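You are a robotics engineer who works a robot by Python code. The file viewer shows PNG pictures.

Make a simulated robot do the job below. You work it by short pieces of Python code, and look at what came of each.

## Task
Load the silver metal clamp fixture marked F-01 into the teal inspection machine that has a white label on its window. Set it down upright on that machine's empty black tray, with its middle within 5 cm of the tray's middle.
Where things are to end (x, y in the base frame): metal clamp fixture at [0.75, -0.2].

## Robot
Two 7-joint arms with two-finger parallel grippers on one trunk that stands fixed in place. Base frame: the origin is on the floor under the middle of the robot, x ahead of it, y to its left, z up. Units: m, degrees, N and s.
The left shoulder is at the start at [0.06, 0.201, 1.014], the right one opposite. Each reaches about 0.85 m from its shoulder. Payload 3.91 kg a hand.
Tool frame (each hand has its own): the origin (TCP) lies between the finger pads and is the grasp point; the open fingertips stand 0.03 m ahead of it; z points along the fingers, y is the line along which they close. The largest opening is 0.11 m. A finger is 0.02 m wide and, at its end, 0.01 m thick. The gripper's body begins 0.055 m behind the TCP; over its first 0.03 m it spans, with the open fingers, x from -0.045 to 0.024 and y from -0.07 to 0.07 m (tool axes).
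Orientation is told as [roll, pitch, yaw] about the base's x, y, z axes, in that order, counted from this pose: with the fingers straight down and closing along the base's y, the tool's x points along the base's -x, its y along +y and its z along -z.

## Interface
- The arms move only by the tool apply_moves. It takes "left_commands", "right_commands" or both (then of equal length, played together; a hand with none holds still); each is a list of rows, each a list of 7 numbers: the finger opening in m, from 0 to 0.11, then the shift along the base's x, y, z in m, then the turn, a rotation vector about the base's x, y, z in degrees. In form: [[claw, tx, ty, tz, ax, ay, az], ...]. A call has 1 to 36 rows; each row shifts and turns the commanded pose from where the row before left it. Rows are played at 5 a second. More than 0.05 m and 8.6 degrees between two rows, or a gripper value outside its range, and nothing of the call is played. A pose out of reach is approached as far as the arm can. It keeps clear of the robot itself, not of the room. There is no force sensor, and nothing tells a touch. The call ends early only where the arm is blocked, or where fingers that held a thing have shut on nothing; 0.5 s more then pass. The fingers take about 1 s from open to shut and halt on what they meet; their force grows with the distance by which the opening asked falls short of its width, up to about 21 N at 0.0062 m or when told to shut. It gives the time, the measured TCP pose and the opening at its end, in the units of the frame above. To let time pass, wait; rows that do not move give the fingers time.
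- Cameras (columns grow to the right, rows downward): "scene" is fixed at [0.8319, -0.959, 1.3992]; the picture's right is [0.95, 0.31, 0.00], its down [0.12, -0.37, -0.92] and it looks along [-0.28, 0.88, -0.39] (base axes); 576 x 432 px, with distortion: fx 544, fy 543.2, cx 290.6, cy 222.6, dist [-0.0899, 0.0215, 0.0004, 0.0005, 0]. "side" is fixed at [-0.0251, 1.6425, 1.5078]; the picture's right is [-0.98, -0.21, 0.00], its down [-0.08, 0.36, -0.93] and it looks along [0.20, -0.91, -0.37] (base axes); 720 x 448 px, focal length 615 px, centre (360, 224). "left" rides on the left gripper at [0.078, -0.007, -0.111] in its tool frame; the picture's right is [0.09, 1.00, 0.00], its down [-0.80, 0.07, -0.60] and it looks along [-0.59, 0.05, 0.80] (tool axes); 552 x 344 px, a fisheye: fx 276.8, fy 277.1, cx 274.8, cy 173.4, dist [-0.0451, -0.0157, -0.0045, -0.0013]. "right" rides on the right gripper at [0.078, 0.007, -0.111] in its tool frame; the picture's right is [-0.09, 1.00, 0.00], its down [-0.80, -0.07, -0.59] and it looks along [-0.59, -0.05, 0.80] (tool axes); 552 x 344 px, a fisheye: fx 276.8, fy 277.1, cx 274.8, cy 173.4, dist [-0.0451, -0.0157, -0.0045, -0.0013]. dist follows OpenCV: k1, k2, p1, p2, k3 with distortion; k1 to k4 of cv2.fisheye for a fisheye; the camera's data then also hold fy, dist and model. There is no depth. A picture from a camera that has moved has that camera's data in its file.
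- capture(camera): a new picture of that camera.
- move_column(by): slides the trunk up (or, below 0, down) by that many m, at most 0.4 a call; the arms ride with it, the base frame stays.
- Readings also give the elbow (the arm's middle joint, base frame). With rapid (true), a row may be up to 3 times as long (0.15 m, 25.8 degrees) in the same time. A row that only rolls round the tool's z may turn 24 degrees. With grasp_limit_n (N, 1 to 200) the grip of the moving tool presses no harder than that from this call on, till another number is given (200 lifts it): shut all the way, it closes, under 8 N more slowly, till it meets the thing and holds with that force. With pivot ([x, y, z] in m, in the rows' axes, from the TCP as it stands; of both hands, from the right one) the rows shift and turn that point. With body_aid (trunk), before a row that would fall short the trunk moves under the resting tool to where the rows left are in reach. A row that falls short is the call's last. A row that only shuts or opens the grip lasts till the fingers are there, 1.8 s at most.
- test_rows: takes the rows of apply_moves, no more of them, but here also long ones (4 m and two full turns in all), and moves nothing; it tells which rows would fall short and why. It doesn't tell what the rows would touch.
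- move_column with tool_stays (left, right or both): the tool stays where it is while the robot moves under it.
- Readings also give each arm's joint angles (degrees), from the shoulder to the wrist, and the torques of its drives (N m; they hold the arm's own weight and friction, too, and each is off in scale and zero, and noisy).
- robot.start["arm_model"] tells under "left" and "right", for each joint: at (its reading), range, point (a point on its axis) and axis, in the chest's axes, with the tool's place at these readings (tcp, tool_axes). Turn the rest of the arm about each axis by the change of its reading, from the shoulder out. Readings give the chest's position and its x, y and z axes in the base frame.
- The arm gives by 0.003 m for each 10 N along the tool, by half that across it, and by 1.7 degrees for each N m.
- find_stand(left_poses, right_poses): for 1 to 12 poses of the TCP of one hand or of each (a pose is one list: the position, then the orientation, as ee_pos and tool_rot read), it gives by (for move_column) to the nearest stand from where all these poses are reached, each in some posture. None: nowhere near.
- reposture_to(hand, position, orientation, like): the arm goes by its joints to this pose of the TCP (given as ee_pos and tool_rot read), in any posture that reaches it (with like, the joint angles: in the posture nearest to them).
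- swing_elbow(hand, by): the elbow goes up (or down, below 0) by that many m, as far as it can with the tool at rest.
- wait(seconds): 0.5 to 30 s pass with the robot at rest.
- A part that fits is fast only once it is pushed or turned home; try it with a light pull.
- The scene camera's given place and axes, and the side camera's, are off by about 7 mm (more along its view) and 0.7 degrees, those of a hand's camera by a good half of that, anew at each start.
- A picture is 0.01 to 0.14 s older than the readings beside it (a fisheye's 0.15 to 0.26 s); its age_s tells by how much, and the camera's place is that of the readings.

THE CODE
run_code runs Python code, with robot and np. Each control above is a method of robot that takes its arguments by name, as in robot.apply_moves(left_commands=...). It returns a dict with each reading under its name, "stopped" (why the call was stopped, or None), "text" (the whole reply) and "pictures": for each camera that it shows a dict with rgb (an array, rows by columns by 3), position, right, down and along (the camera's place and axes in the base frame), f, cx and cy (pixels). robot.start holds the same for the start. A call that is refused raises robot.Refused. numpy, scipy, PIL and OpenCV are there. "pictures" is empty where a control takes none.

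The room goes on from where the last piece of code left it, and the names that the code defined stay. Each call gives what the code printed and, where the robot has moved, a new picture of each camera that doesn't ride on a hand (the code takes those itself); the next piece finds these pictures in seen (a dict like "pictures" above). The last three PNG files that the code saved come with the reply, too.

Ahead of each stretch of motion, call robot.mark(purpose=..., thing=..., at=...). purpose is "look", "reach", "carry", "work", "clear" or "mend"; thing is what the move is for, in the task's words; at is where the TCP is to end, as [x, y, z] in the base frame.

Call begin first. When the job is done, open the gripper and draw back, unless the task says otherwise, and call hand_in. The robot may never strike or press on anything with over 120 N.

Request:
begin()

```text
The code runs in /workdir/runs/start0.
time: 0.0
left_ee_pos: [0.1853, 0.566, 1.0907]
left_tool_rot: [0.0, 0.1, 0.0]
left_grip_width: 0.1099
left_joint angles: [57.9, -5.5, -4.7, 85.7, -9.6, 82.0, -62.8]
left_joint torques: [-0.81, -9.15, 0.91, -6.24, -0.04, 0.07, 0.05]
left_elbow: [0.0422, 0.2897, 1.3375]
right_ee_pos: [0.3761, 0.0015, 1.1538]
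right_tool_rot: [-0.1, 0.0, -0.1]
right_grip_width: 0.1099
right_joint angles: [-41.9, 23.3, 3.3, 76.9, -15.3, 94.2, 45.9]
right_joint torques: [-2.5, -6.37, 1.11, -7.11, 0.07, 0.18, -0.02]
right_elbow: [0.1582, -0.224, 1.3357]
trunk travel left (down, up): [-0.458, 0.132]
chest position: [0.0004, 0.0015, 1.0141]
chest axes: [[1.0, -0.0002, -0.001], [0.0002, 1.0, -0.001], [0.001, 0.001, 1.0]]
at 0 s; pictures: scene, side
```

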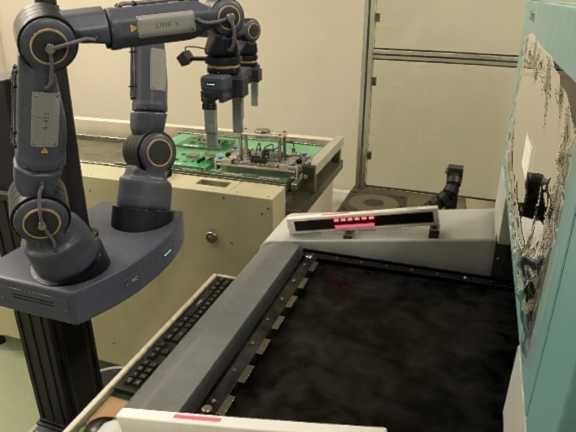

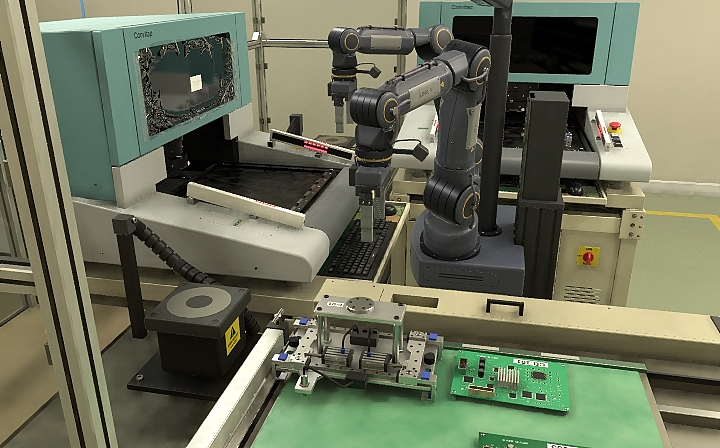

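```python
from PIL import Image
import cv2
print(robot.start.keys())
print(robot.start['arm_model'])
P={}
for c in ['scene','side','left','right']:
    r=robot.capture(camera=c)
    P[c]=r['pictures'][c]
    print(c,{k:v for k,v in P[c].items() if k!='rgb'})
def save(rgb,name,box=None,s=1):
    im=Image.fromarray(np.asarray(rgb).astype(np.uint8))
    if box: im=im.crop(box)
    im=im.resize((int(im.width*s),int(im.height*s)),Image.BICUBIC); im.save(name)
save(P['side']['rgb'],'a.png',(260,270,460,420),5)
save(P['scene']['rgb'],'b.png',(180,110,350,210),6)
save(P['left']['rgb'],'c.png',None,2)
```

```text
dict_keys(['stopped', 'text', 'time', 'left_ee_pos', 'left_tool_rot', 'left_grip_width', 'left_joint angles', 'left_joint torques', 'left_elbow', 'right_ee_pos', 'right_tool_rot', 'right_grip_width', 'right_joint angles', 'right_joint torques', 'right_elbow', 'trunk travel left (down, up)', 'chest position', 'chest axes', 'pictures', 'arm_model'])
{'left': {'at': [57.95, -5.54, -4.67, 85.66, -9.61, 81.97, -62.83], 'range': [[-129.0, 129.0], [-84.0, 118.0], [-147.0, 147.0], [2.0, 152.0], [-164.0, 164.0], [-115.0, 115.0], [-172.0, 172.0]], 'point': [[0.0592, 0.1453, -0.1508], [0.059, 0.2004, 0.0005], [0.0537, 0.2271, 0.0982], [0.0414, 0.2894, 0.3261], [0.0866, 0.3774, 0.3123], [0.1825, 0.5643, 0.283], [0.1826, 0.5644, 0.213]], 'axis': [[-0.0009, 0.3419, 0.9397], [-0.8474, 0.4987, -0.1823], [0.0522, -0.2634, -0.9633], [-0.8876, 0.4298, -0.1656], [-0.4524, -0.8811, 0.138], [-0.8896, 0.4567, -0.0003], [-0.001, -0.0014, 1.0]], 'slides': [False, False, False, False, False, False, False], 'tcp': [0.1828, 0.5646, 0.078], 'tool_axes': [[-1.0, 0.0002, -0.001], [0.0002, 1.0, 0.0014], [0.001, 0.0014, -1.0]]}, 'right': {'at': [-41.91, 23.29, 3.25, 76.93, -15.31, 94.19, 45.92], 'range':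 [[-129.0, 129.0], [-84.0, 118.0], [-147.0, 147.0], [2.0, 152.0], [-164.0, 164.0], [-115.0, 115.0], [-172.0, 172.0]], 'point': [[0.0592, -0.1471, -0.1511], [0.059, -0.2024, 0.0001], [0.0888, -0.2093, 0.0968], [0.1582, -0.2254, 0.3224], [0.2275, -0.1539, 0.3298], [0.3748, -0.002, 0.3457], [0.3748, -0.0019, 0.2757]], 'axis': [[0.0009, 0.3439, -0.939], [-0.6682, 0.6988, 0.2553], [0.2933, -0.0679, 0.9536], [-0.706, 0.6572, 0.2639], [0.6943, 0.7158, 0.0746], [-0.7179, 0.6962, 0.0006], [0.0006, 0.0015, -1.0]], 'slides': [False, False, False, False, False, False, False], 'tcp': [0.3749, -0.0017, 0.1407], 'tool_axes': [[-1.0, 0.0007, -0.0006], [0.0007, 1.0, 0.0015], [0.0006, 0.0015, -1.0]]}}
scene {'position': array([ 0.8319, -0.959 ,  1.3992]), 'right': array([0.9517, 0.3069, 0.    ]), 'down': array([ 0.1204, -0.3735, -0.9198]), 'along': array([-0.2823,  0.8754, -0.3924]), 'f': 544.0, 'cx': 290.6, 'cy': 222.6, 'fy': 543.2, 'dist': array([-0.0899,  0.0215,  0.0004,  0.0005,  0.    ]), 'model': 'radial', 'age_s': 0.089}
side {'position': array([-0.0251,  1.6425,  1.5078]), 'right': array([-0.9768, -0.2141,  0.    ]), 'down': array([-0.0786,  0.3586, -0.9302]), 'along': array([ 0.1992, -0.9086, -0.3671]), 'f': 615.4, 'cx': 360.0, 'cy': 224.0, 'age_s': 0.105}
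left {'position': array([0.1067, 0.5612, 1.2003]), 'right': array([-8.770e-02,  9.962e-01, -5.000e-04]), 'down': array([0.8013, 0.0708, 0.5939]), 'along': array([ 0.5917,  0.0518, -0.8046]), 'f': 276.8, 'cx': 274.8, 'cy': 173.4, 'fy': 277.1, 'dist': array([-0.0451, -0.0157, -0.0045, -0.0013]), 'model': 'fisheye', 'age_s': 0.187}
right {'position': array([0.2985, 0.0071, 1.2655]), 'right': array([0.0891, 0.996 , 0.    ]), 'down': array([ 0.8011, -0.0717,  0.5943]), 'along': array([ 0.5919, -0.0529, -0.8043]), 'f': 276.8, 'cx': 274.8, 'cy': 173.4, 'fy': 277.1, 'dist': array([-0.0451, -0.0157, -0.0045, -0.0013]), 'model': 'fisheye', 'age_s': 0.204}
at 0 s; pictures: a.png, b.png, c.png
```

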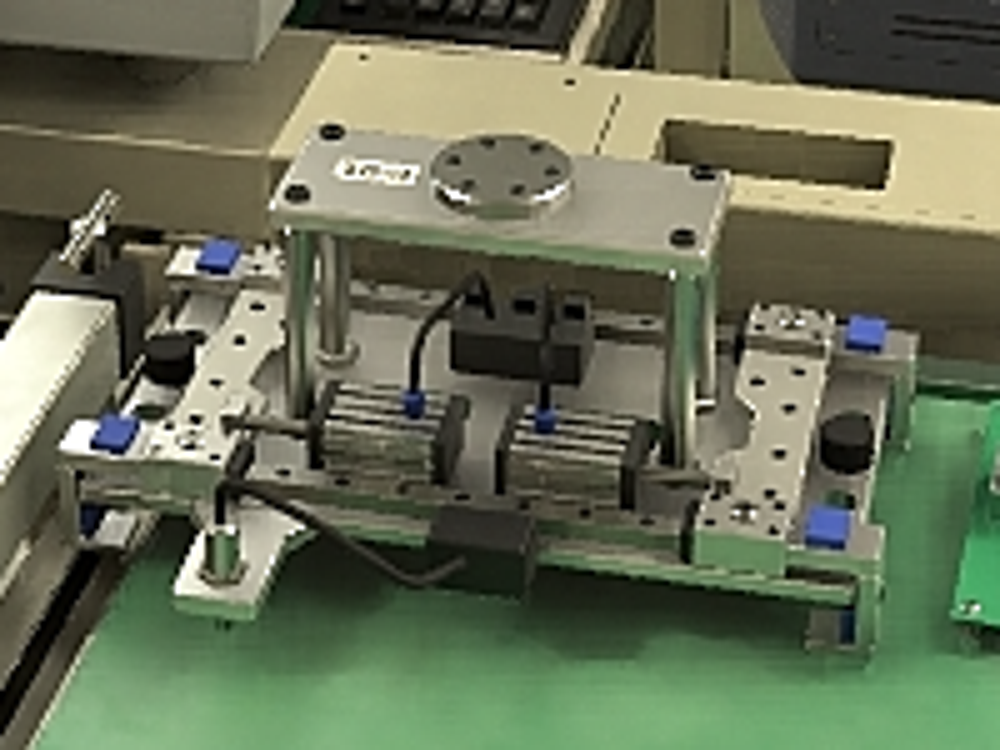

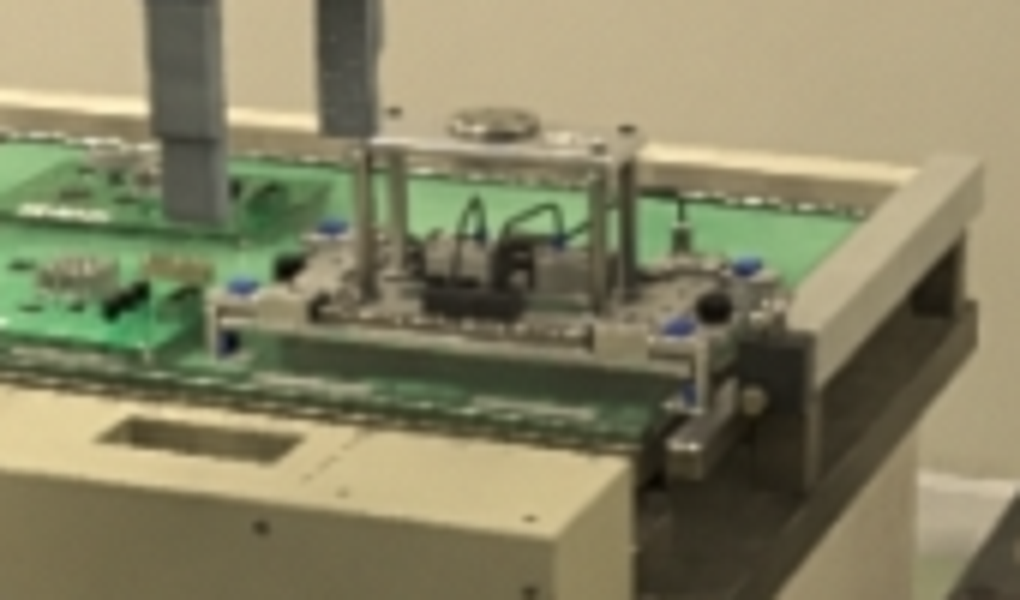

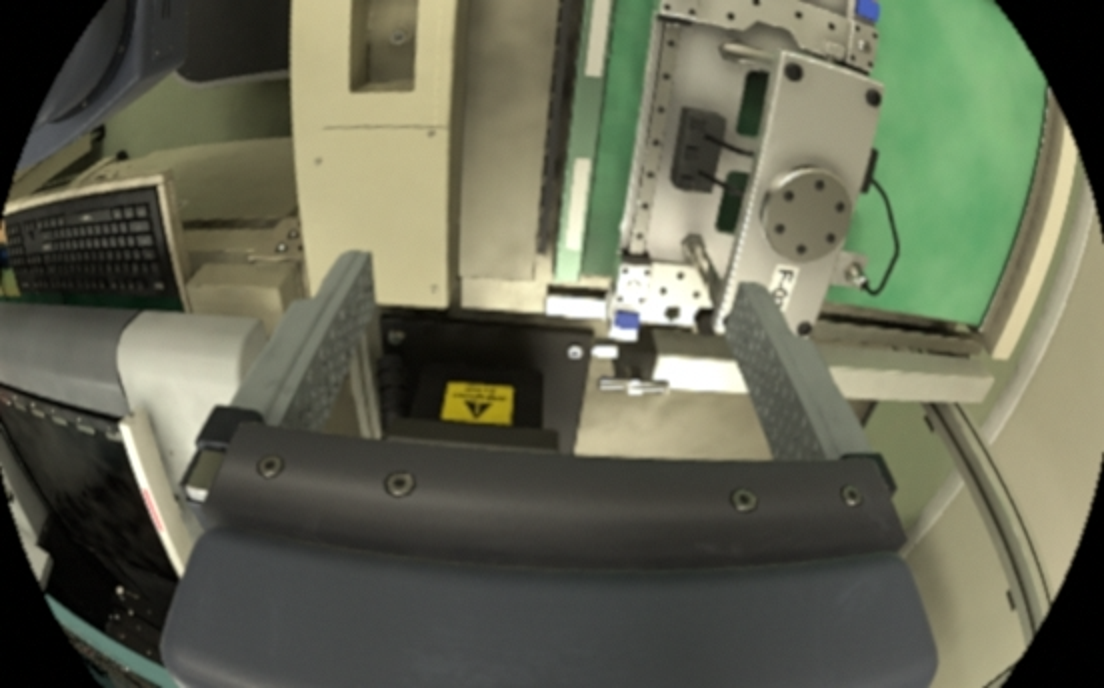

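```python
def ray(p,uv):
    uv=np.array(uv,float).reshape(1,1,2)
    K=np.array([[p['f'],0,p['cx']],[0,p.get('fy',p['f']),p['cy']],[0,0,1]])
    m=p.get('model')
    if m=='fisheye': n=cv2.fisheye.undistortPoints(uv,K,np.array(p['dist'],float)).ravel()
    elif m=='radial': n=cv2.undistortPoints(uv,K,np.array(p['dist'],float)).ravel()
    else: n=np.array([(uv[0,0,0]-p['cx'])/p['f'],(uv[0,0,1]-p['cy'])/p['f']])
    d=n[0]*np.array(p['right'])+n[1]*np.array(p['down'])+np.array(p['along'])
    return np.array(p['position']),d/np.linalg.norm(d)
def proj(p,X):
    X=np.array(X,float).reshape(-1,3)-np.array(p['position'])
    R=np.array([p['right'],p['down'],p['along']]); Y=X@R.T
    K=np.array([[p['f'],0,p['cx']],[0,p.get('fy',p['f']),p['cy']],[0,0,1]])
    m=p.get('model')
    if m=='fisheye': u=cv2.fisheye.projectPoints(Y.reshape(-1,1,3),np.zeros(3),np.zeros(3),K,np.array(p['dist'],float))[0]
    else: u=cv2.projectPoints(Y.reshape(-1,1,3),np.zeros(3),np.zeros(3),K,np.array(p.get('dist',np.zeros(5)),float))[0]
    return u.reshape(-1,2)
def tri(obs):
    A=np.zeros((3,3));b=np.zeros(3)
    for p,uv in obs:
        o,d=ray(p,uv);M=np.eye(3)-np.outer(d,d);A+=M;b+=M@o
    X=np.linalg.solve(A,b)
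    return X.round(4),[ (proj(p,X)[0]-uv).round(1).tolist() for p,uv in obs]
def onz(p,uv,z):
    o,d=ray(p,uv);return (o+d*(z-o[2])/d[2]).round(4)
save(P['left']['rgb'],'a.png',(290,0,470,190),5)
save(P['right']['rgb'],'b.png',None,2)
save(P['side']['rgb'],'c.png',(0,0,420,340),3)
```

```text
at 0 s; pictures: a.png, b.png, c.png
```

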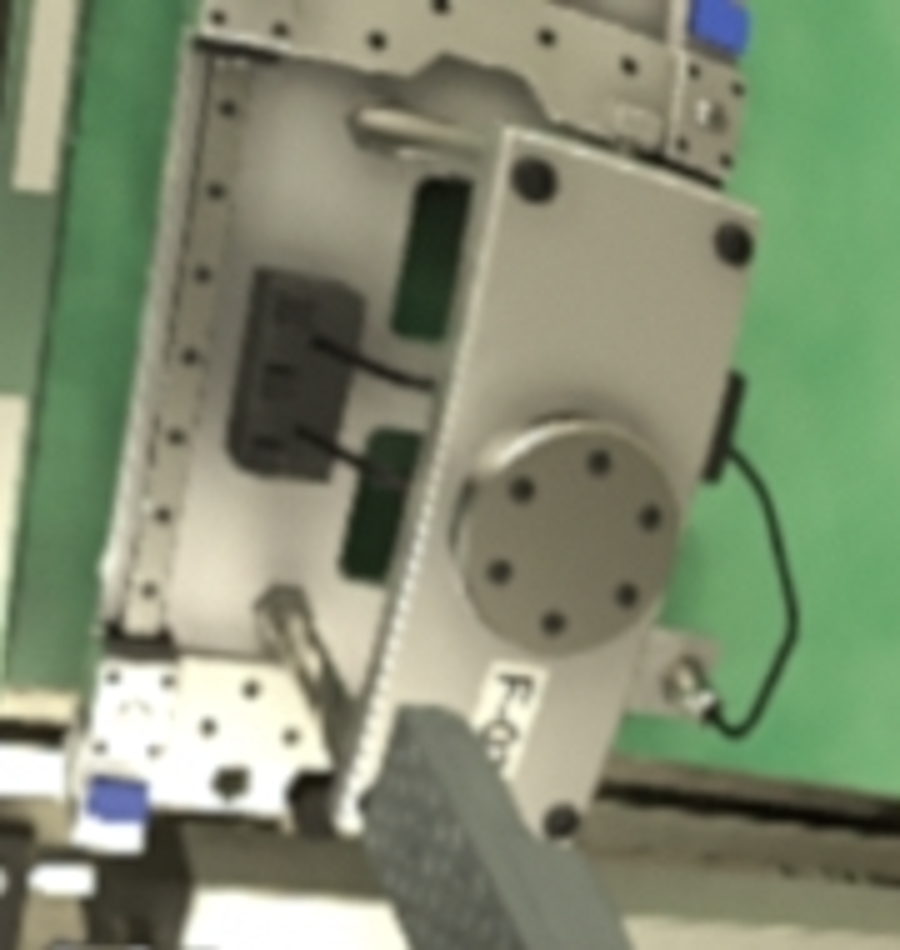

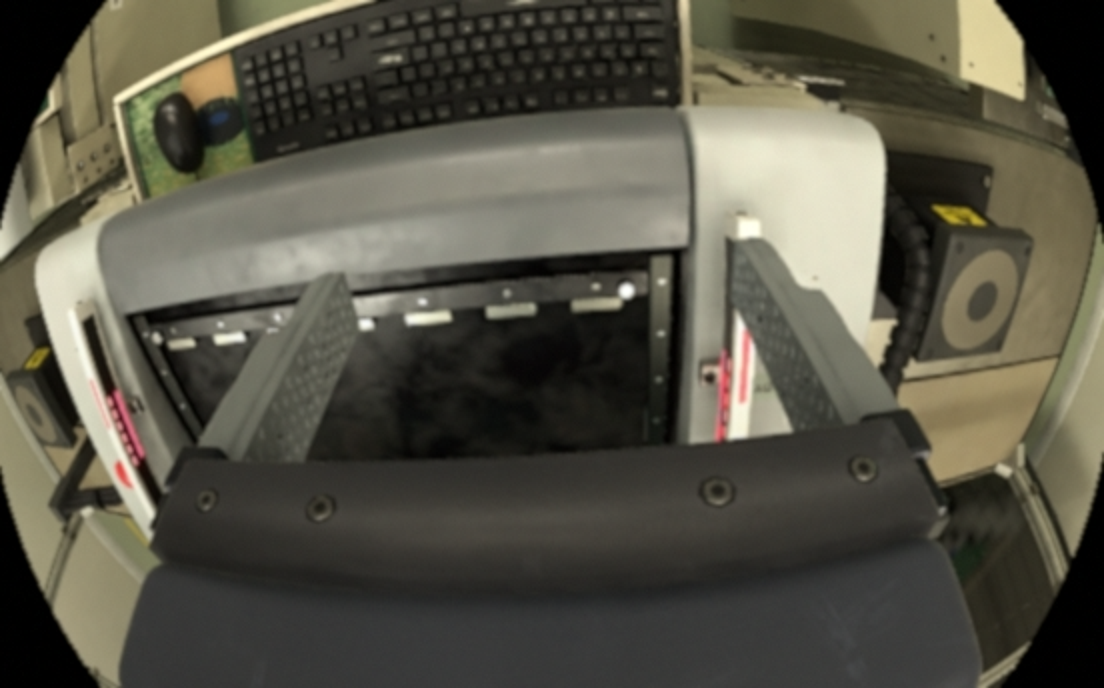

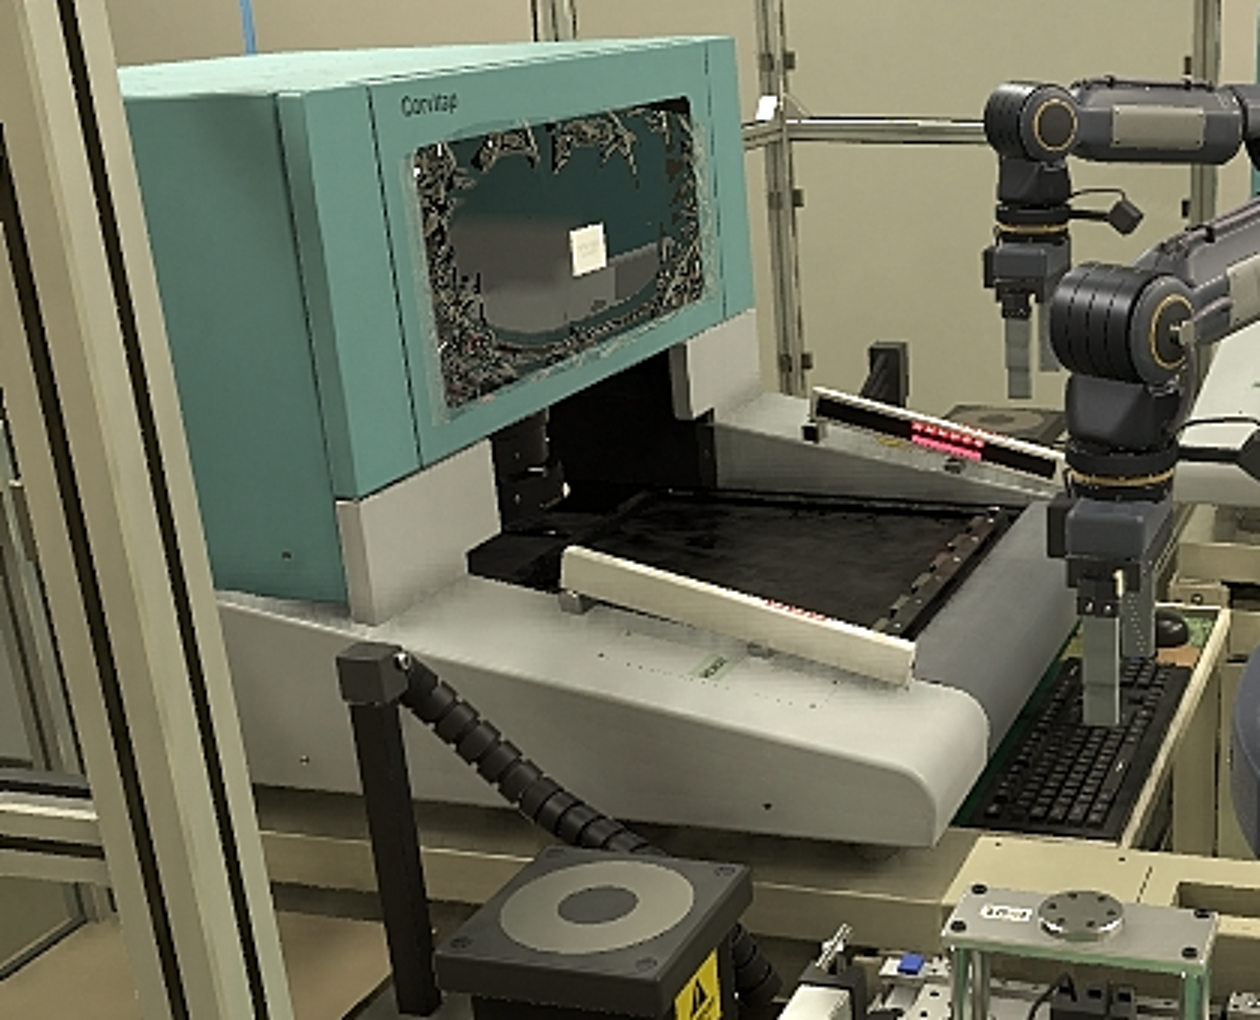

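```python
def c2(u,v,x0,y0,s): return np.array([x0+(u+.5)/s-.5,y0+(v+.5)/s-.5])
S=lambda u,v:(P['side'],c2(u,v,260,270,5))
L=lambda u,v:(P['left'],c2(u,v,290,0,5))
C=lambda u,v:(P['scene'],c2(u,v,180,110,6))
print('-x-y',tri([S(704,173),L(534,180)]))
print('-x+y',tri([S(683,237),L(733,244)]),tri([S(683,237),L(733,244),C(392,111)]))
print('+x+y',tri([S(296,193),L(561,821)]),tri([S(296,193),L(561,821),C(627,129)]))
print('+x-y',tri([S(332,131),L(372,800)]),tri([S(332,131),L(372,800),C(598,148)]))
print('disc',tri([S(502,168),L(574,542)]),tri([S(502,168),L(574,542),C(494,118)]))
print('blue +x-y',tri([S(218,253),L(117,797)]),tri([S(218,253),L(117,797),C(680,326)]))
print('blue -x+y',tri([S(829,521),L(720,22)]),tri([S(829,521),L(720,22),C(332,227)]))
print('blue -x-y',tri([S(866,329),C(242,286)]))
print('blue +x+y',tri([S(116,430),C(747,265)]))
save(P['scene']['rgb'],'a.png',(100,150,576,432),2.5)
save(P['side']['rgb'],'b.png',(130,100,400,290),4)
save(P['side']['rgb'],'c.png',(300,285,420,335),10)
```

```text
-x-y (array([0.116 , 0.6701, 0.9658]), [[-1.4, -0.2], [0.1, -2.6]])
-x+y (array([0.1161, 0.7162, 0.9655]), [[-1.4, -0.2], [0.2, -2.3]]) (array([0.1193, 0.7199, 0.9689]), [[-3.5, -1.0], [4.1, 2.5], [-2.3, 1.2]])
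+x+y (array([0.2532, 0.7162, 0.966 ]), [[-0.1, -0.0], [0.0, -0.1]]) (array([0.2577, 0.7202, 0.9681]), [[-3.2, -0.2], [2.2, 4.5], [-2.9, 1.4]])
+x-y (array([0.2528, 0.6686, 0.9659]), [[0.0, 0.0], [0.0, 0.1]]) (array([0.2571, 0.6724, 0.9683]), [[-2.8, -0.4], [2.7, 5.0], [-2.9, 1.4]])
disc (array([0.1843, 0.6928, 0.9722]), [[-0.7, -0.3], [0.1, -1.3]]) (array([0.1883, 0.6969, 0.9748]), [[-3.3, -0.7], [3.6, 4.1], [-2.8, 1.3]])
blue +x-y (array([0.3104, 0.6317, 0.8852]), [[0.4, 0.3], [-0.1, 0.7]]) (array([0.3155, 0.6343, 0.886 ]), [[-2.5, 0.3], [1.3, 4.2], [-3.1, 1.0]])
blue -x+y (array([0.0586, 0.755 , 0.8832]), [[-2.1, 0.0], [0.1, -2.3]]) (array([0.0621, 0.7586, 0.887 ]), [[-4.3, -0.9], [3.5, 1.2], [-2.3, 1.0]])
blue -x-y (array([0.06  , 0.6432, 0.8888]), [[-2.9, 1.2], [-1.6, -0.6]])
blue +x+y (array([0.3168, 0.7623, 0.8879]), [[-4.5, -0.1], [-2.3, 0.2]])
at 0 s; pictures: a.png, b.png, c.png
```

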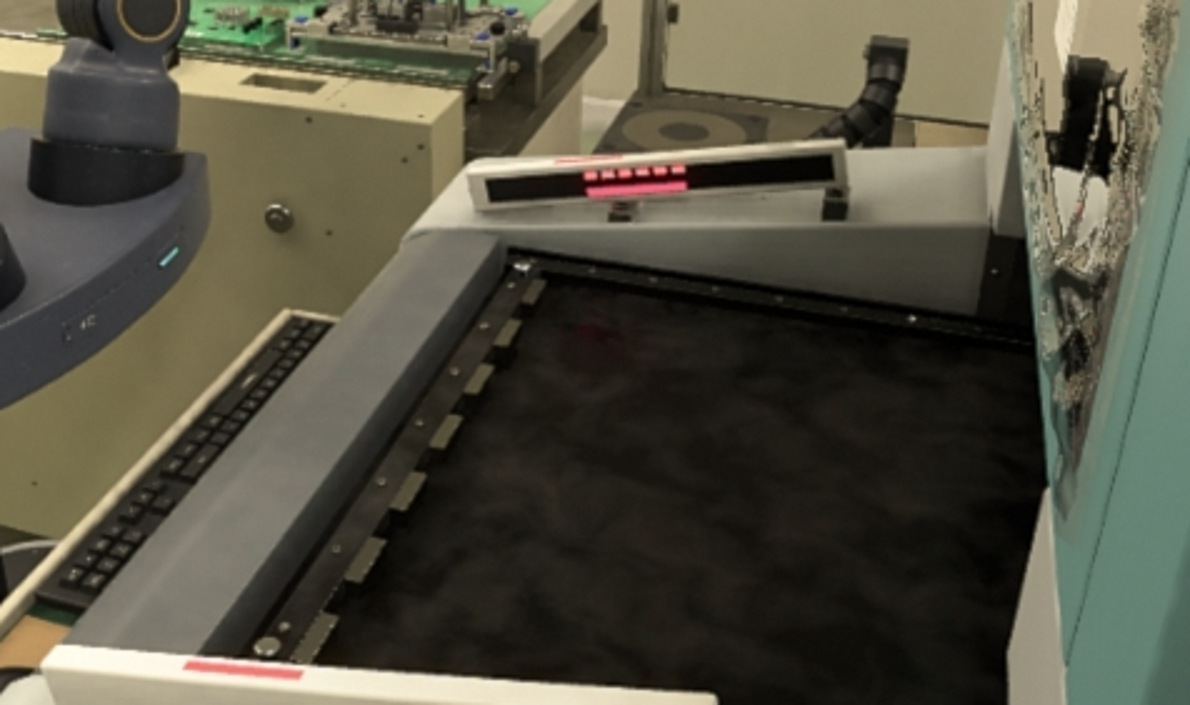

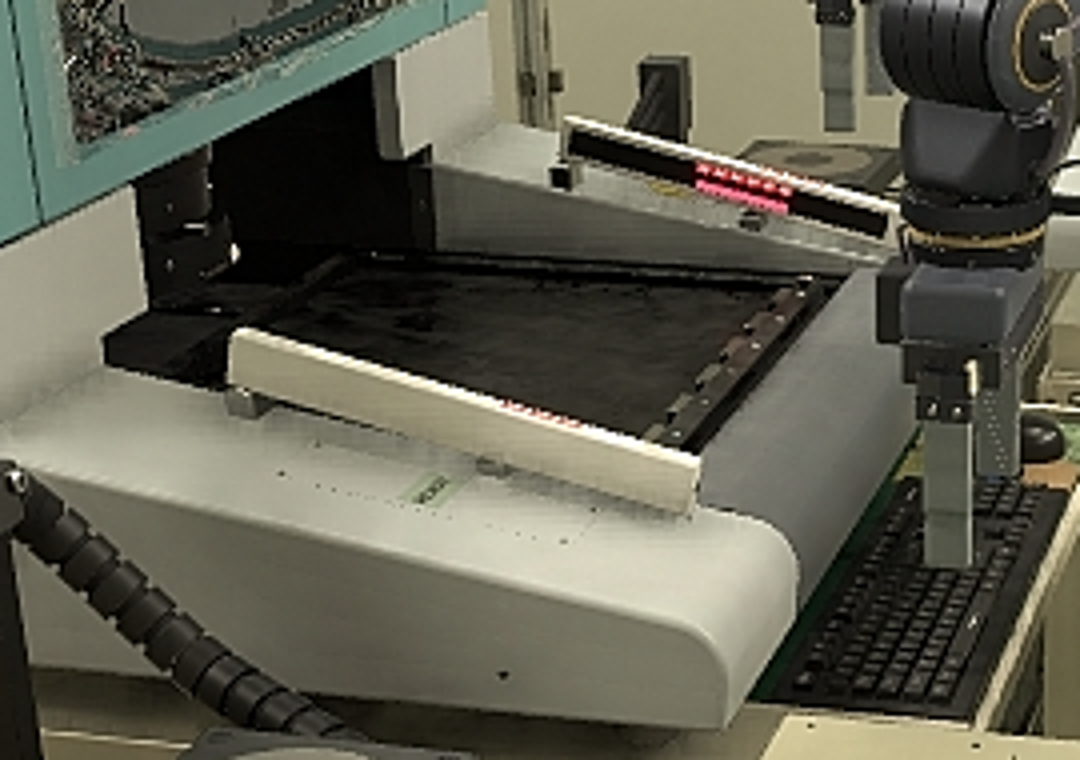

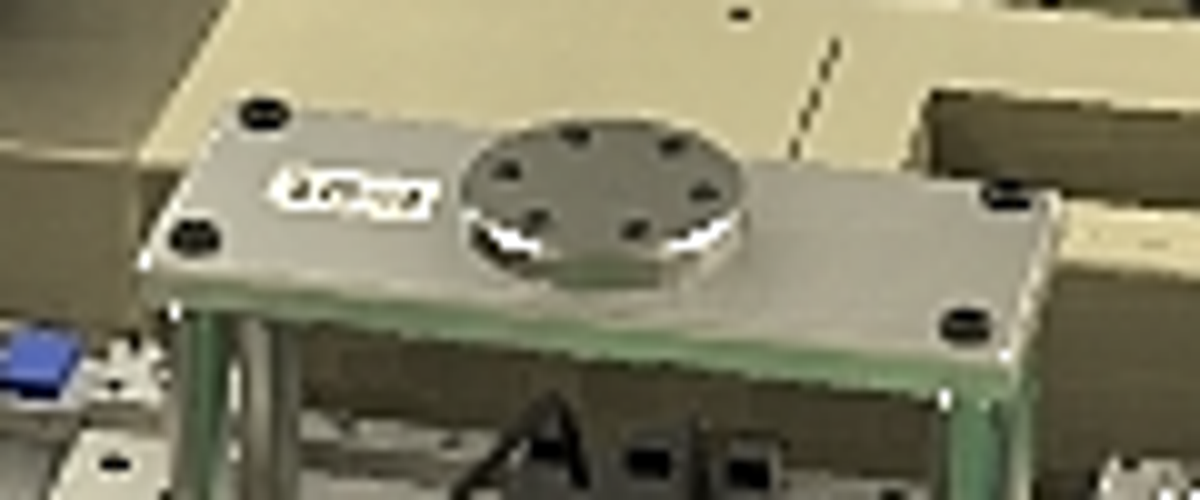

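```python
S2=lambda u,v:(P['side'],c2(u,v,130,100,4))
C2=lambda u,v:(P['scene'],c2(u,v,100,150,2.5))
R2=lambda u,v:(P['right'],c2(u,v,0,0,2))
L2=lambda u,v:(P['left'],c2(u,v,0,0,2))
S3=lambda u,v:(P['side'],c2(u,v,0,0,3))
print('knob+y',tri([R2(626,290),C2(521,267)]))
print('knob-y',tri([R2(157,339),C2(266,646)]),tri([R2(157,339),C2(266,646),S2(805,282)]))
print('clip1',tri([R2(596,305),C2(534,291)]))
print('clip2',tri([R2(511,311),C2(508,332)]))
print('clip3',tri([R2(428,318),C2(479,378)]))
print('bar+y near',tri([C2(472,160),S2(697,460)]))
print('bar+y far',tri([C2(843,142),S2(238,330)]))
print('bar-y near',tri([C2(52,650),S2(895,207)]))
print('bar-y far',tri([C2(716,695),S2(567,118)]))
for z in (0.84,0.85,0.86,0.87):
    print(z,'tray far corner -y',onz(*S2(350,258),z),'near -y',onz(*S2(790,285),z),'scene +y edge',onz(*C2(545,280),z),onz(*C2(1030,350),z))
# feet
for z in (0.83,0.84,0.85):
    print(z,'foot',onz(*S(868,655),z),onz(*S(808,648),z),onz(*S(908,450),z))
print('foot -x-y',tri([S(908,450),C(218,358)]))
print('hood', tri([S3(338,502),C2(1005,40)]),tri([S3(752,310),C2(1047,490)]))
save(P['scene']['rgb'],'a.png',(400,0,576,432),3)
save(P['side']['rgb'],'b.png',(0,0,720,448),2)
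save(P['scene']['rgb'],'c.png',(0,0,576,432),2)
```

```text
knob+y (array([0.5417, 0.0519, 0.8684]), [[1.4, 2.2], [-1.7, 1.1]])
knob-y (array([ 0.5401, -0.4449,  0.8742]), [[1.1, 1.1], [-2.7, 0.3]]) (array([ 0.54  , -0.4436,  0.8711]), [[2.1, 0.2], [-2.2, 1.4], [0.2, -1.1]])
clip1 (array([0.5601, 0.0265, 0.8603]), [[1.5, 2.4], [-2.0, 1.2]])
clip2 (array([ 0.5594, -0.0479,  0.8607]), [[1.5, 2.3], [-2.2, 1.2]])
clip3 (array([ 0.5589, -0.1229,  0.8616]), [[1.6, 2.3], [-2.4, 1.1]])
bar+y near (array([0.4616, 0.1559, 0.9206]), [[-2.3, -0.0], [-2.0, 0.1]])
bar+y far (array([0.7977, 0.1362, 0.9852]), [[-1.1, 0.6], [-0.9, -0.5]])
bar-y near (array([ 0.4725, -0.527 ,  0.9209]), [[2.7, 0.8], [0.8, -0.4]])
bar-y far (array([ 0.794 , -0.5255,  0.9882]), [[-1.2, 0.2], [-0.3, -0.1]])
0.84 tray far corner -y [ 1.0218 -0.5154  0.84  ] near -y [ 0.576  -0.5186  0.84  ] scene +y edge [0.5561 0.0942 0.84  ] [0.9702 0.0931 0.84  ]
0.85 tray far corner -y [ 1.0061 -0.4831  0.85  ] near -y [ 0.567  -0.4862  0.85  ] scene +y edge [0.561  0.0753 0.85  ] [0.9677 0.0742 0.85  ]
0.86 tray far corner -y [ 0.9905 -0.4508  0.86  ] near -y [ 0.558  -0.4539  0.86  ] scene +y edge [0.566  0.0565 0.86  ] [0.9653 0.0554 0.86  ]
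0.87 tray far corner -y [ 0.9748 -0.4185  0.87  ] near -y [ 0.549  -0.4215  0.87  ] scene +y edge [0.5709 0.0377 0.87  ] [0.9628 0.0366 0.87  ]
0.83 foot [0.0395 0.754  0.83  ] [0.0604 0.7546 0.83  ] [0.0377 0.6261 0.83  ]
0.84 foot [0.0386 0.7671 0.84  ] [0.0591 0.7677 0.84  ] [0.0368 0.6411 0.84  ]
0.85 foot [0.0376 0.7802 0.85  ] [0.0578 0.7808 0.85  ] [0.0358 0.6561 0.85  ]
foot -x-y (array([0.0407, 0.6493, 0.8426]), [[-2.5, 1.0], [-1.4, -0.5]])
hood (array([0.93  , 0.2731, 1.0538]), [[1.8, 1.7], [2.0, -2.0]]) (array([ 0.8877, -0.5198,  1.0954]), [[-5.1, -3.1], [-22.0, 10.5]])
at 0 s; pictures: a.png, b.png, c.png
```

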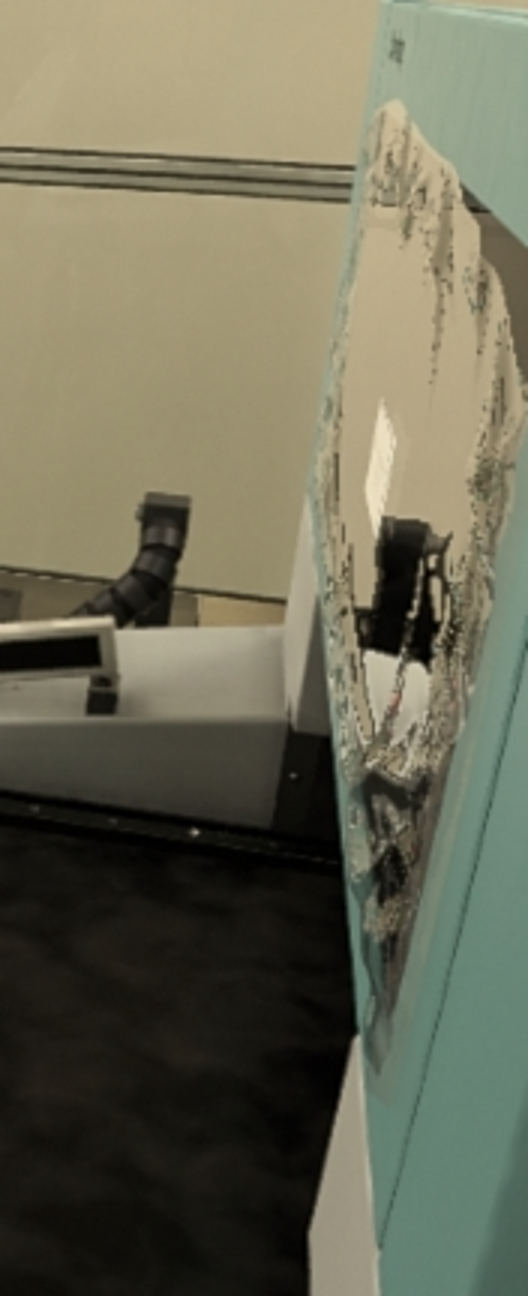

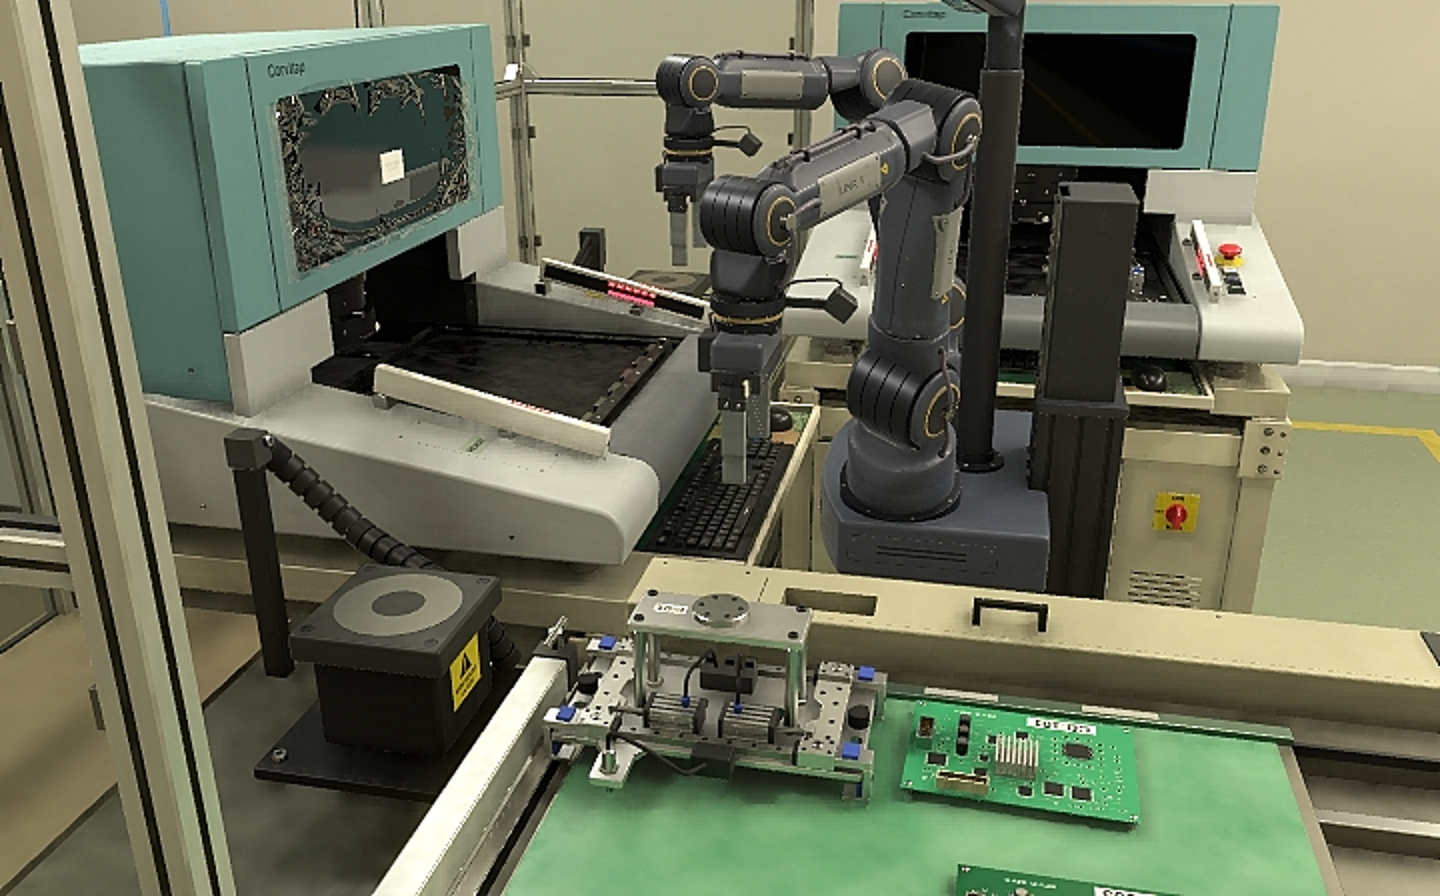

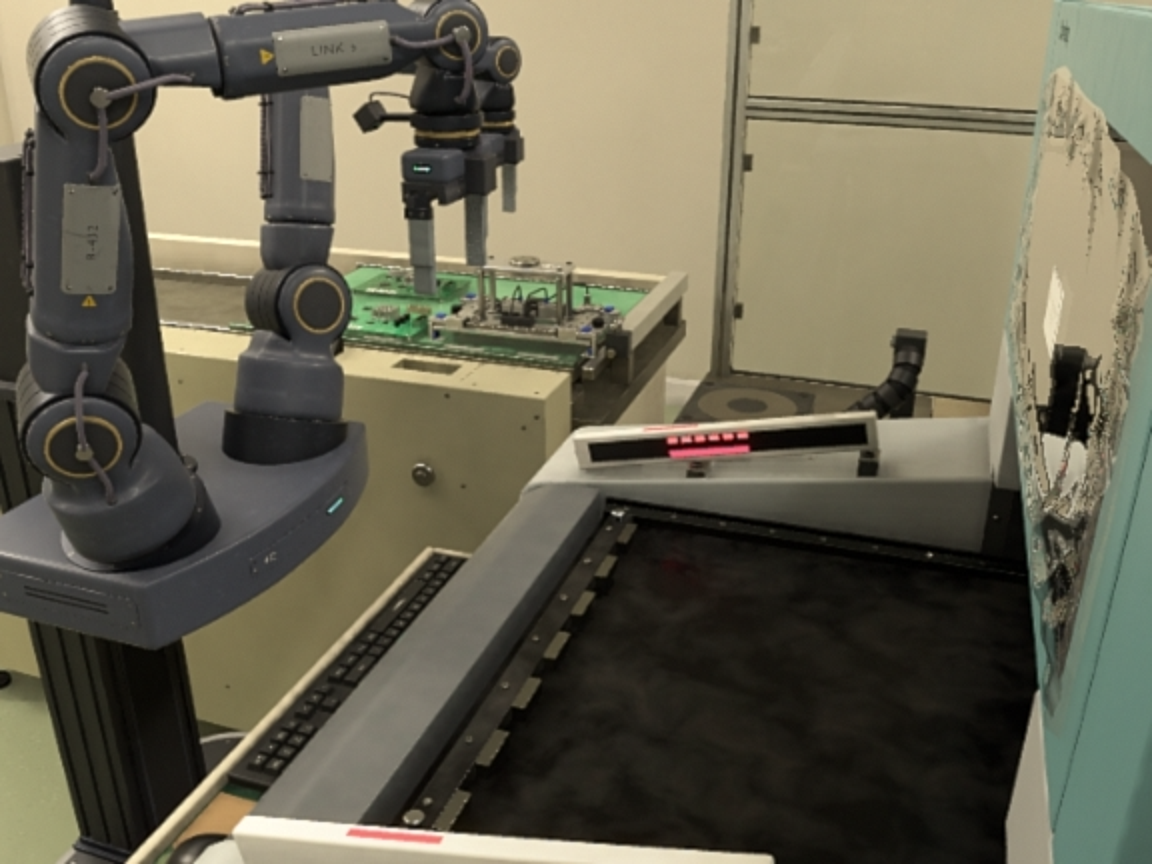

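```python
from scipy.spatial.transform import Rotation as Ro
for tilt in (50,55):
  for yaw in (-30,-40):
    pts=[np.array(robot.start['left_ee_pos']),[0.145,0.693,1.025],[0.179,0.693,0.965],[0.179,0.693,1.145],[0.66,-0.06,1.145],[0.75,-0.195,1.04],[0.75,-0.195,0.975],[0.69,-0.16,1.07]]
    rots=[[0,-tilt,0],[0,0,0],[0,0,0],[0,0,yaw],[0,0,0],[0,0,0],[0,0,0]]
    rows=[[0.11,*(np.array(pts[i+1])-np.array(pts[i])).tolist(),*rots[i]] for i in range(len(rots))]
    rr=[[0.11,-0.06,-0.35,0,0,0,0]]+[[0.11,0,0,0,0,0,0]]*6
    print(tilt,yaw,robot.test_rows(left_commands=rows,right_commands=rr)['text'])
SS=lambda u,v:(P['side'],c2(u,v,0,0,2))
CC=lambda u,v:(P['scene'],c2(u,v,0,0,2))
print('post',tri([SS(248,432),CC(909,332)]))
print('rail end',tri([S(35,292),C(820,333)]), 'screw',tri([S(90,225),L2(632,385)]))
for nm,uv in dict(a=(503,128),b=(762,213),c=(338,828),d=(572,848)).items(): print(nm,onz(*L(*uv),0.964))
```

```text
50 -30 left hand would fall short: row 5 (row 5: joint 4 at its end (1 is at the shoulder); short by 0.007 m and 0.0 degrees; no clear posture reaches the last pose from here; it does with the tool turned by [-7.0, -13.0, 0.0] degrees about the base axes; with body_aid the robot looks for a place from which the rows are in reach)
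50 -40 left hand would fall short: row 5 (row 5: joint 4 at its end (1 is at the shoulder); short by 0.011 m and 0.0 degrees; the last pose is in reach with the trunk moved by 0.05 m; with body_aid the robot looks for a place from which the rows are in reach)
55 -30 every row is in reach
55 -40 every row is in reach
post (array([0.8206, 0.4254, 0.9908]), [[-1.4, -1.0], [-1.3, 1.0]])
rail end (array([0.3843, 0.6681, 0.8808]), [[-4.9, -0.4], [-2.9, 0.4]]) screw (array([0.359 , 0.6427, 0.8978]), [[0.4, 0.4], [-0.1, 0.7]])
a [0.1103 0.6633 0.964 ]
b [0.1099 0.7232 0.964 ]
c [0.2618 0.6636 0.964 ]
d [0.2615 0.7234 0.964 ]
at 0 s; pictures: scene, side
```

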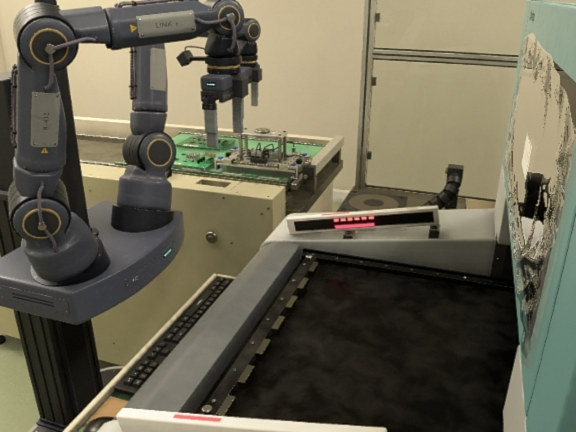

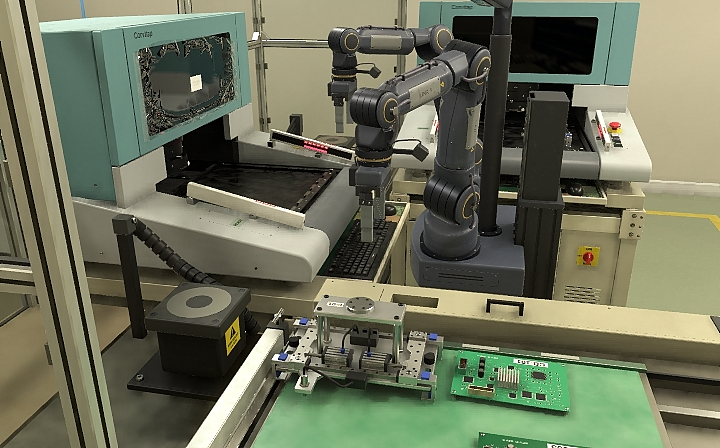

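```python
from scipy.interpolate import PchipInterpolator, BSpline
def ease(n):
    t=np.linspace(0,1,n+1); return t*t*(3-2*t)
def curve(ctrl,n):
    # smooth clamped B-spline through the control polygon, eased by arc length
    ctrl=np.array(ctrl,float);k=min(2,len(ctrl)-1)
    kn=np.r_[[0]*k,np.linspace(0,1,len(ctrl)-k+1),[1]*k]
    q=BSpline(kn,ctrl,k)(np.linspace(0,1,600))
    s=np.r_[0,np.cumsum(np.linalg.norm(np.diff(q[:,:3],axis=0),axis=1))];s/=s[-1]
    e=ease(n)
    return np.array([np.interp(e,s,q[:,j]) for j in range(q.shape[1])]).T
def mkrows(q,claw):
    d=np.diff(q,axis=0)
    if d.shape[1]==3: d=np.c_[d,np.zeros((len(d),3))]
    return [[claw,*map(float,r)] for r in d]
l0=robot.start['left_ee_pos'];r0=robot.start['right_ee_pos']
n=12
ql=np.c_[curve([l0,[0.155,0.675,1.07],[0.15,0.6934,1.02]],n),np.outer(ease(n),[0,-55,0])]
qr=curve([r0,[0.38,-0.18,r0[2]],[0.32,-0.34,r0[2]]],n)
robot.mark(purpose='reach',thing='metal clamp fixture F-01',at=[0.15,0.6934,1.02])
r=robot.apply_moves(left_commands=mkrows(ql,0.11),right_commands=mkrows(qr,0.11))
print(r['text'])
P1=robot.capture(camera='left')['pictures']['left']
save(P1['rgb'],'a.png',None,2)
Ps=robot.capture(camera='side')['pictures']['side']
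save(Ps['rgb'],'b.png',(260,200,520,420),4)
```

```text
time: 3.5
left_ee_pos: [0.1483, 0.694, 1.019]
left_tool_rot: [0.0, -54.9, -0.1]
left_grip_width: 0.1099
left_joint angles: [85.2, 21.4, -22.2, 75.7, 65.2, 89.8, -120.6]
left_joint torques: [0.03, -16.14, -1.07, -4.97, 0.72, 0.55, -0.02]
left_elbow: [0.0682, 0.4264, 1.2654]
right_ee_pos: [0.32, -0.3409, 1.1542]
right_tool_rot: [-0.2, 0.0, 0.0]
right_grip_width: 0.1099
right_joint angles: [-15.8, -8.8, -15.6, 91.6, -22.6, 96.6, -2.3]
right_joint torques: [-1.6, -1.13, 1.81, -6.94, 0.02, 0.16, 0.01]
right_elbow: [0.0074, -0.3291, 1.3227]
left joints allow a turn about the tool's z of: [50.0, -290.0]
right joints allow a turn about the tool's z of: [180.0, -170.0]
trunk travel left (down, up): [-0.458, 0.132]
chest position: [-0.0001, 0.0007, 1.0142]
chest axes: [[1.0, 0.0, -0.0004], [0.0, 1.0, -0.0007], [0.0004, 0.0007, 1.0]]
at 4 s; pictures: scene, side, a.png, b.png
```

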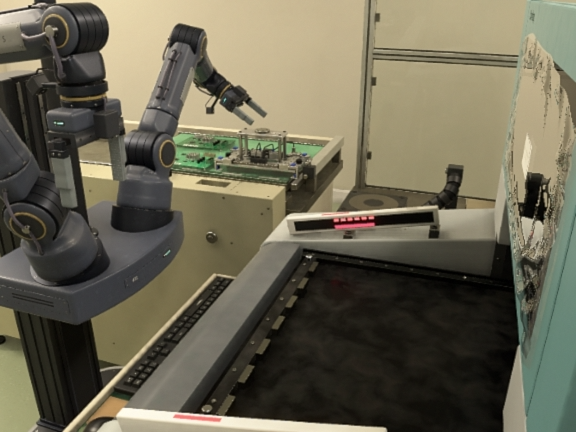

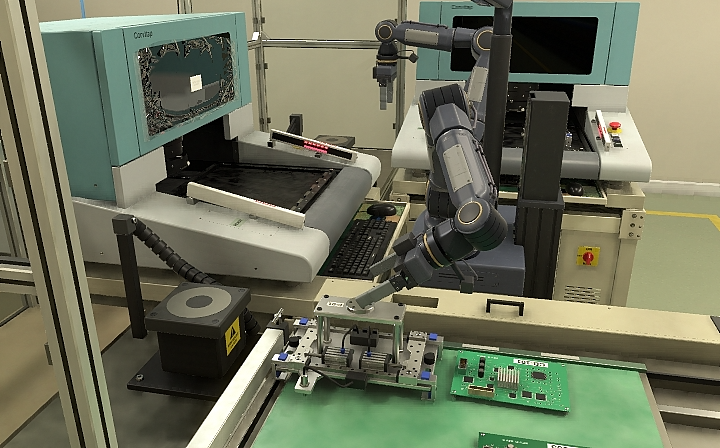

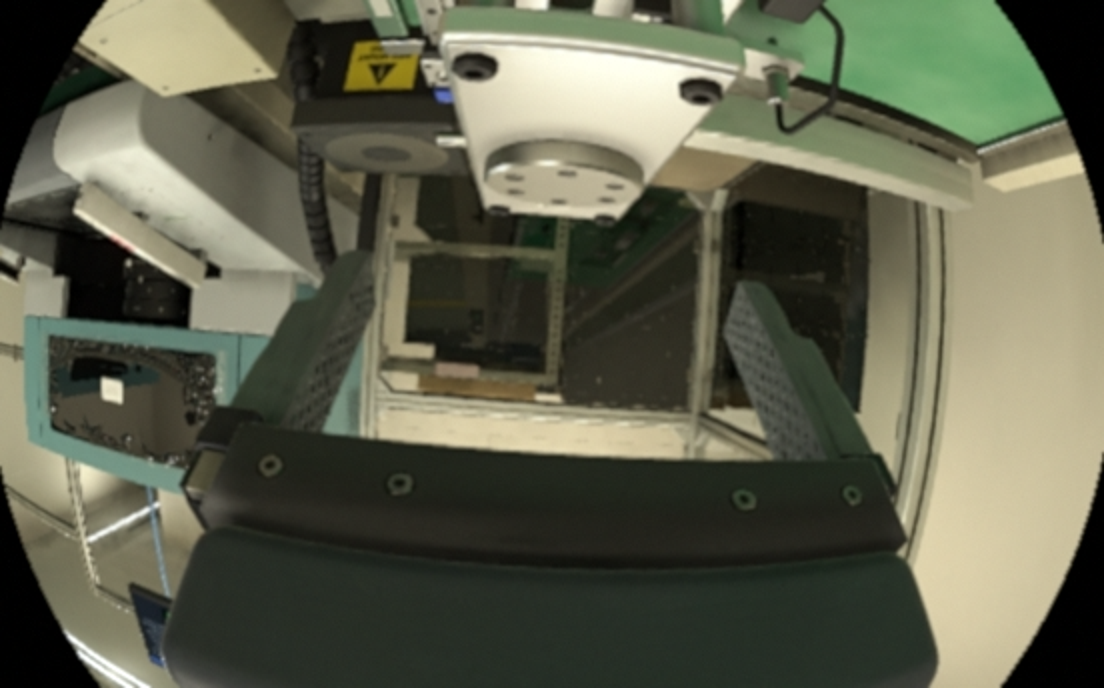

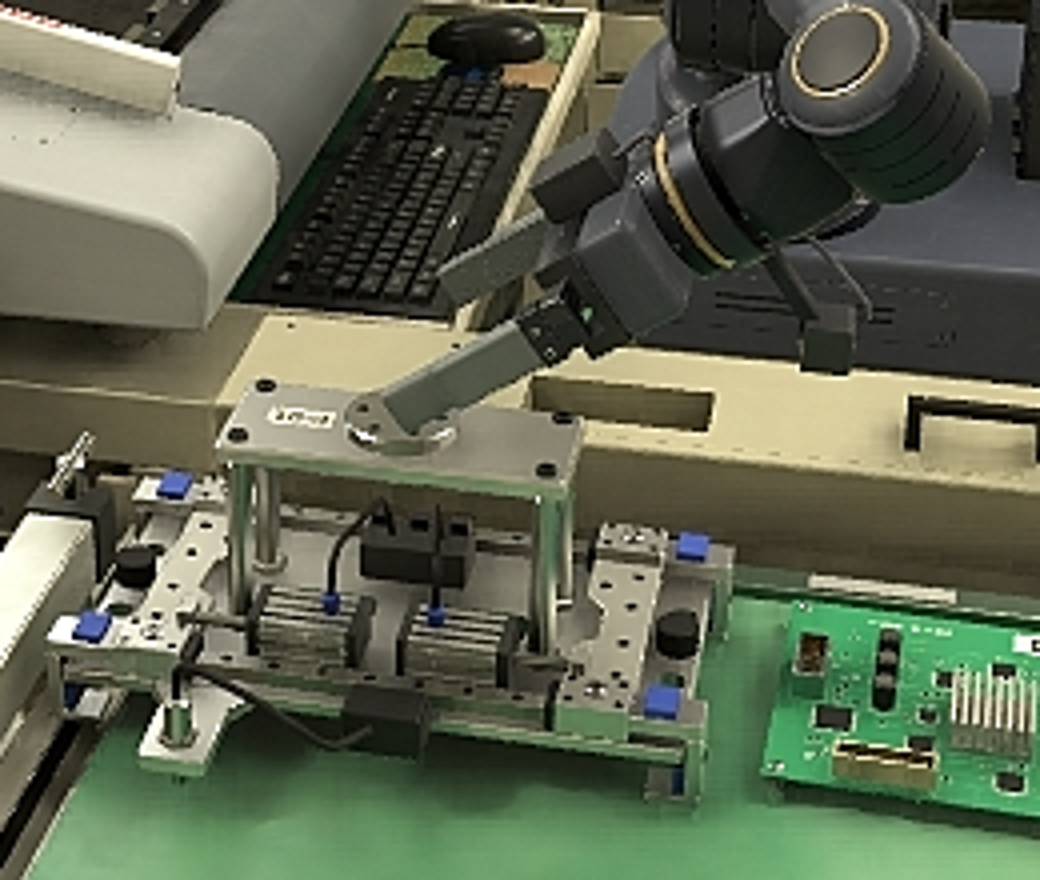

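```python
M=lambda u,v:(P1,c2(u,v,0,0,2))
print('-x-y',tri([M(474,71),L(536,180)]),tri([M(474,71),L(536,180),S(704,173)]))
print('-x+y',tri([M(701,96),L(735,244)]),tri([M(701,96),L(735,244),S(683,237)]))
print('+x+y',tri([M(604,222),L(563,821)]),tri([M(604,222),L(563,821),S(296,193)]))
print('disc',tri([M(563,188),L(574,542)]))
print('corner a',tri([M(441,37),L(503,128)]),'b',tri([M(742,70),L(762,213)]))
def onx(p,uv,x):
    o,d=ray(p,uv);return (o+d*(x-o[0])/d[0]).round(4)
print('thick',onx(*M(590,40),0.110),onx(*M(592,12),0.110))
# fingertip check
def toolR(rot): return Ro.from_euler('xyz',rot,degrees=True).as_matrix()@np.diag([-1,1,-1])
Rt=toolR(r['left_tool_rot']);tcp=np.array(r['left_ee_pos'])
pts=[tcp+Rt@np.array([sx*0.01,sy*0.055,0.03]) for sy in(-1,1) for sx in (-1,1)]
print(proj(P1,pts)*2+.5); print((proj(Ps,pts)-[260,200]+.5)*4-.5)
tq0=np.mean([robot.capture(camera='left').get('left_joint torques',r['left_joint torques']) for i in range(3)],axis=0);print(tq0)
```

```text
-x-y (array([0.1187, 0.6724, 0.9635]), [[-1.0, -0.6], [0.5, 0.4]]) (array([0.1159, 0.6718, 0.9656]), [[-3.7, 0.7], [1.3, -2.2], [-1.5, 0.3]])
-x+y (array([0.1185, 0.7205, 0.9632]), [[-2.8, -2.2], [1.4, 0.6]]) (array([0.1156, 0.7187, 0.9658]), [[-4.8, -0.5], [1.9, -2.0], [-1.3, 0.4]])
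+x+y (array([0.254 , 0.7188, 0.9656]), [[-1.2, -1.0], [1.1, 0.5]]) (array([0.2529, 0.7181, 0.9665]), [[-1.8, -0.3], [1.2, 0.1], [-0.2, 0.3]])
disc (array([0.1869, 0.6959, 0.9698]), [[-1.5, -1.1], [1.1, 0.6]])
corner a (array([0.1106, 0.6658, 0.9594]), [[-0.9, -0.6], [0.4, 0.4]]) b (array([0.1099, 0.7276, 0.9593]), [[-1.9, -1.5], [0.9, 0.4]])
thick [0.11   0.6962 0.9588] [0.11   0.6963 0.9513]
[[368.59685382 294.75003167]
 [363.46102381 236.47416265]
 [718.81364421 320.96674517]
 [734.68514991 265.91127796]]
[[436.16515271 286.68282349]
 [460.32380916 320.93743781]
 [383.06528088 398.69862388]
 [409.73609351 435.84857055]]
[  0.03 -16.14  -1.07  -4.97   0.72   0.55  -0.02]
at 4 s; pictures: none, as the robot has not moved
```

```python
Pc=robot.capture(camera='scene')['pictures']['scene']
save(P['left']['rgb'],'a.png',(140,110,420,200),4)
save(Ps['rgb'],'b.png',(340,250,420,320),12)
save(Pc['rgb'],'c.png',(220,90,300,150),12)
```

```text
at 4 s; pictures: a.png, b.png, c.png
```

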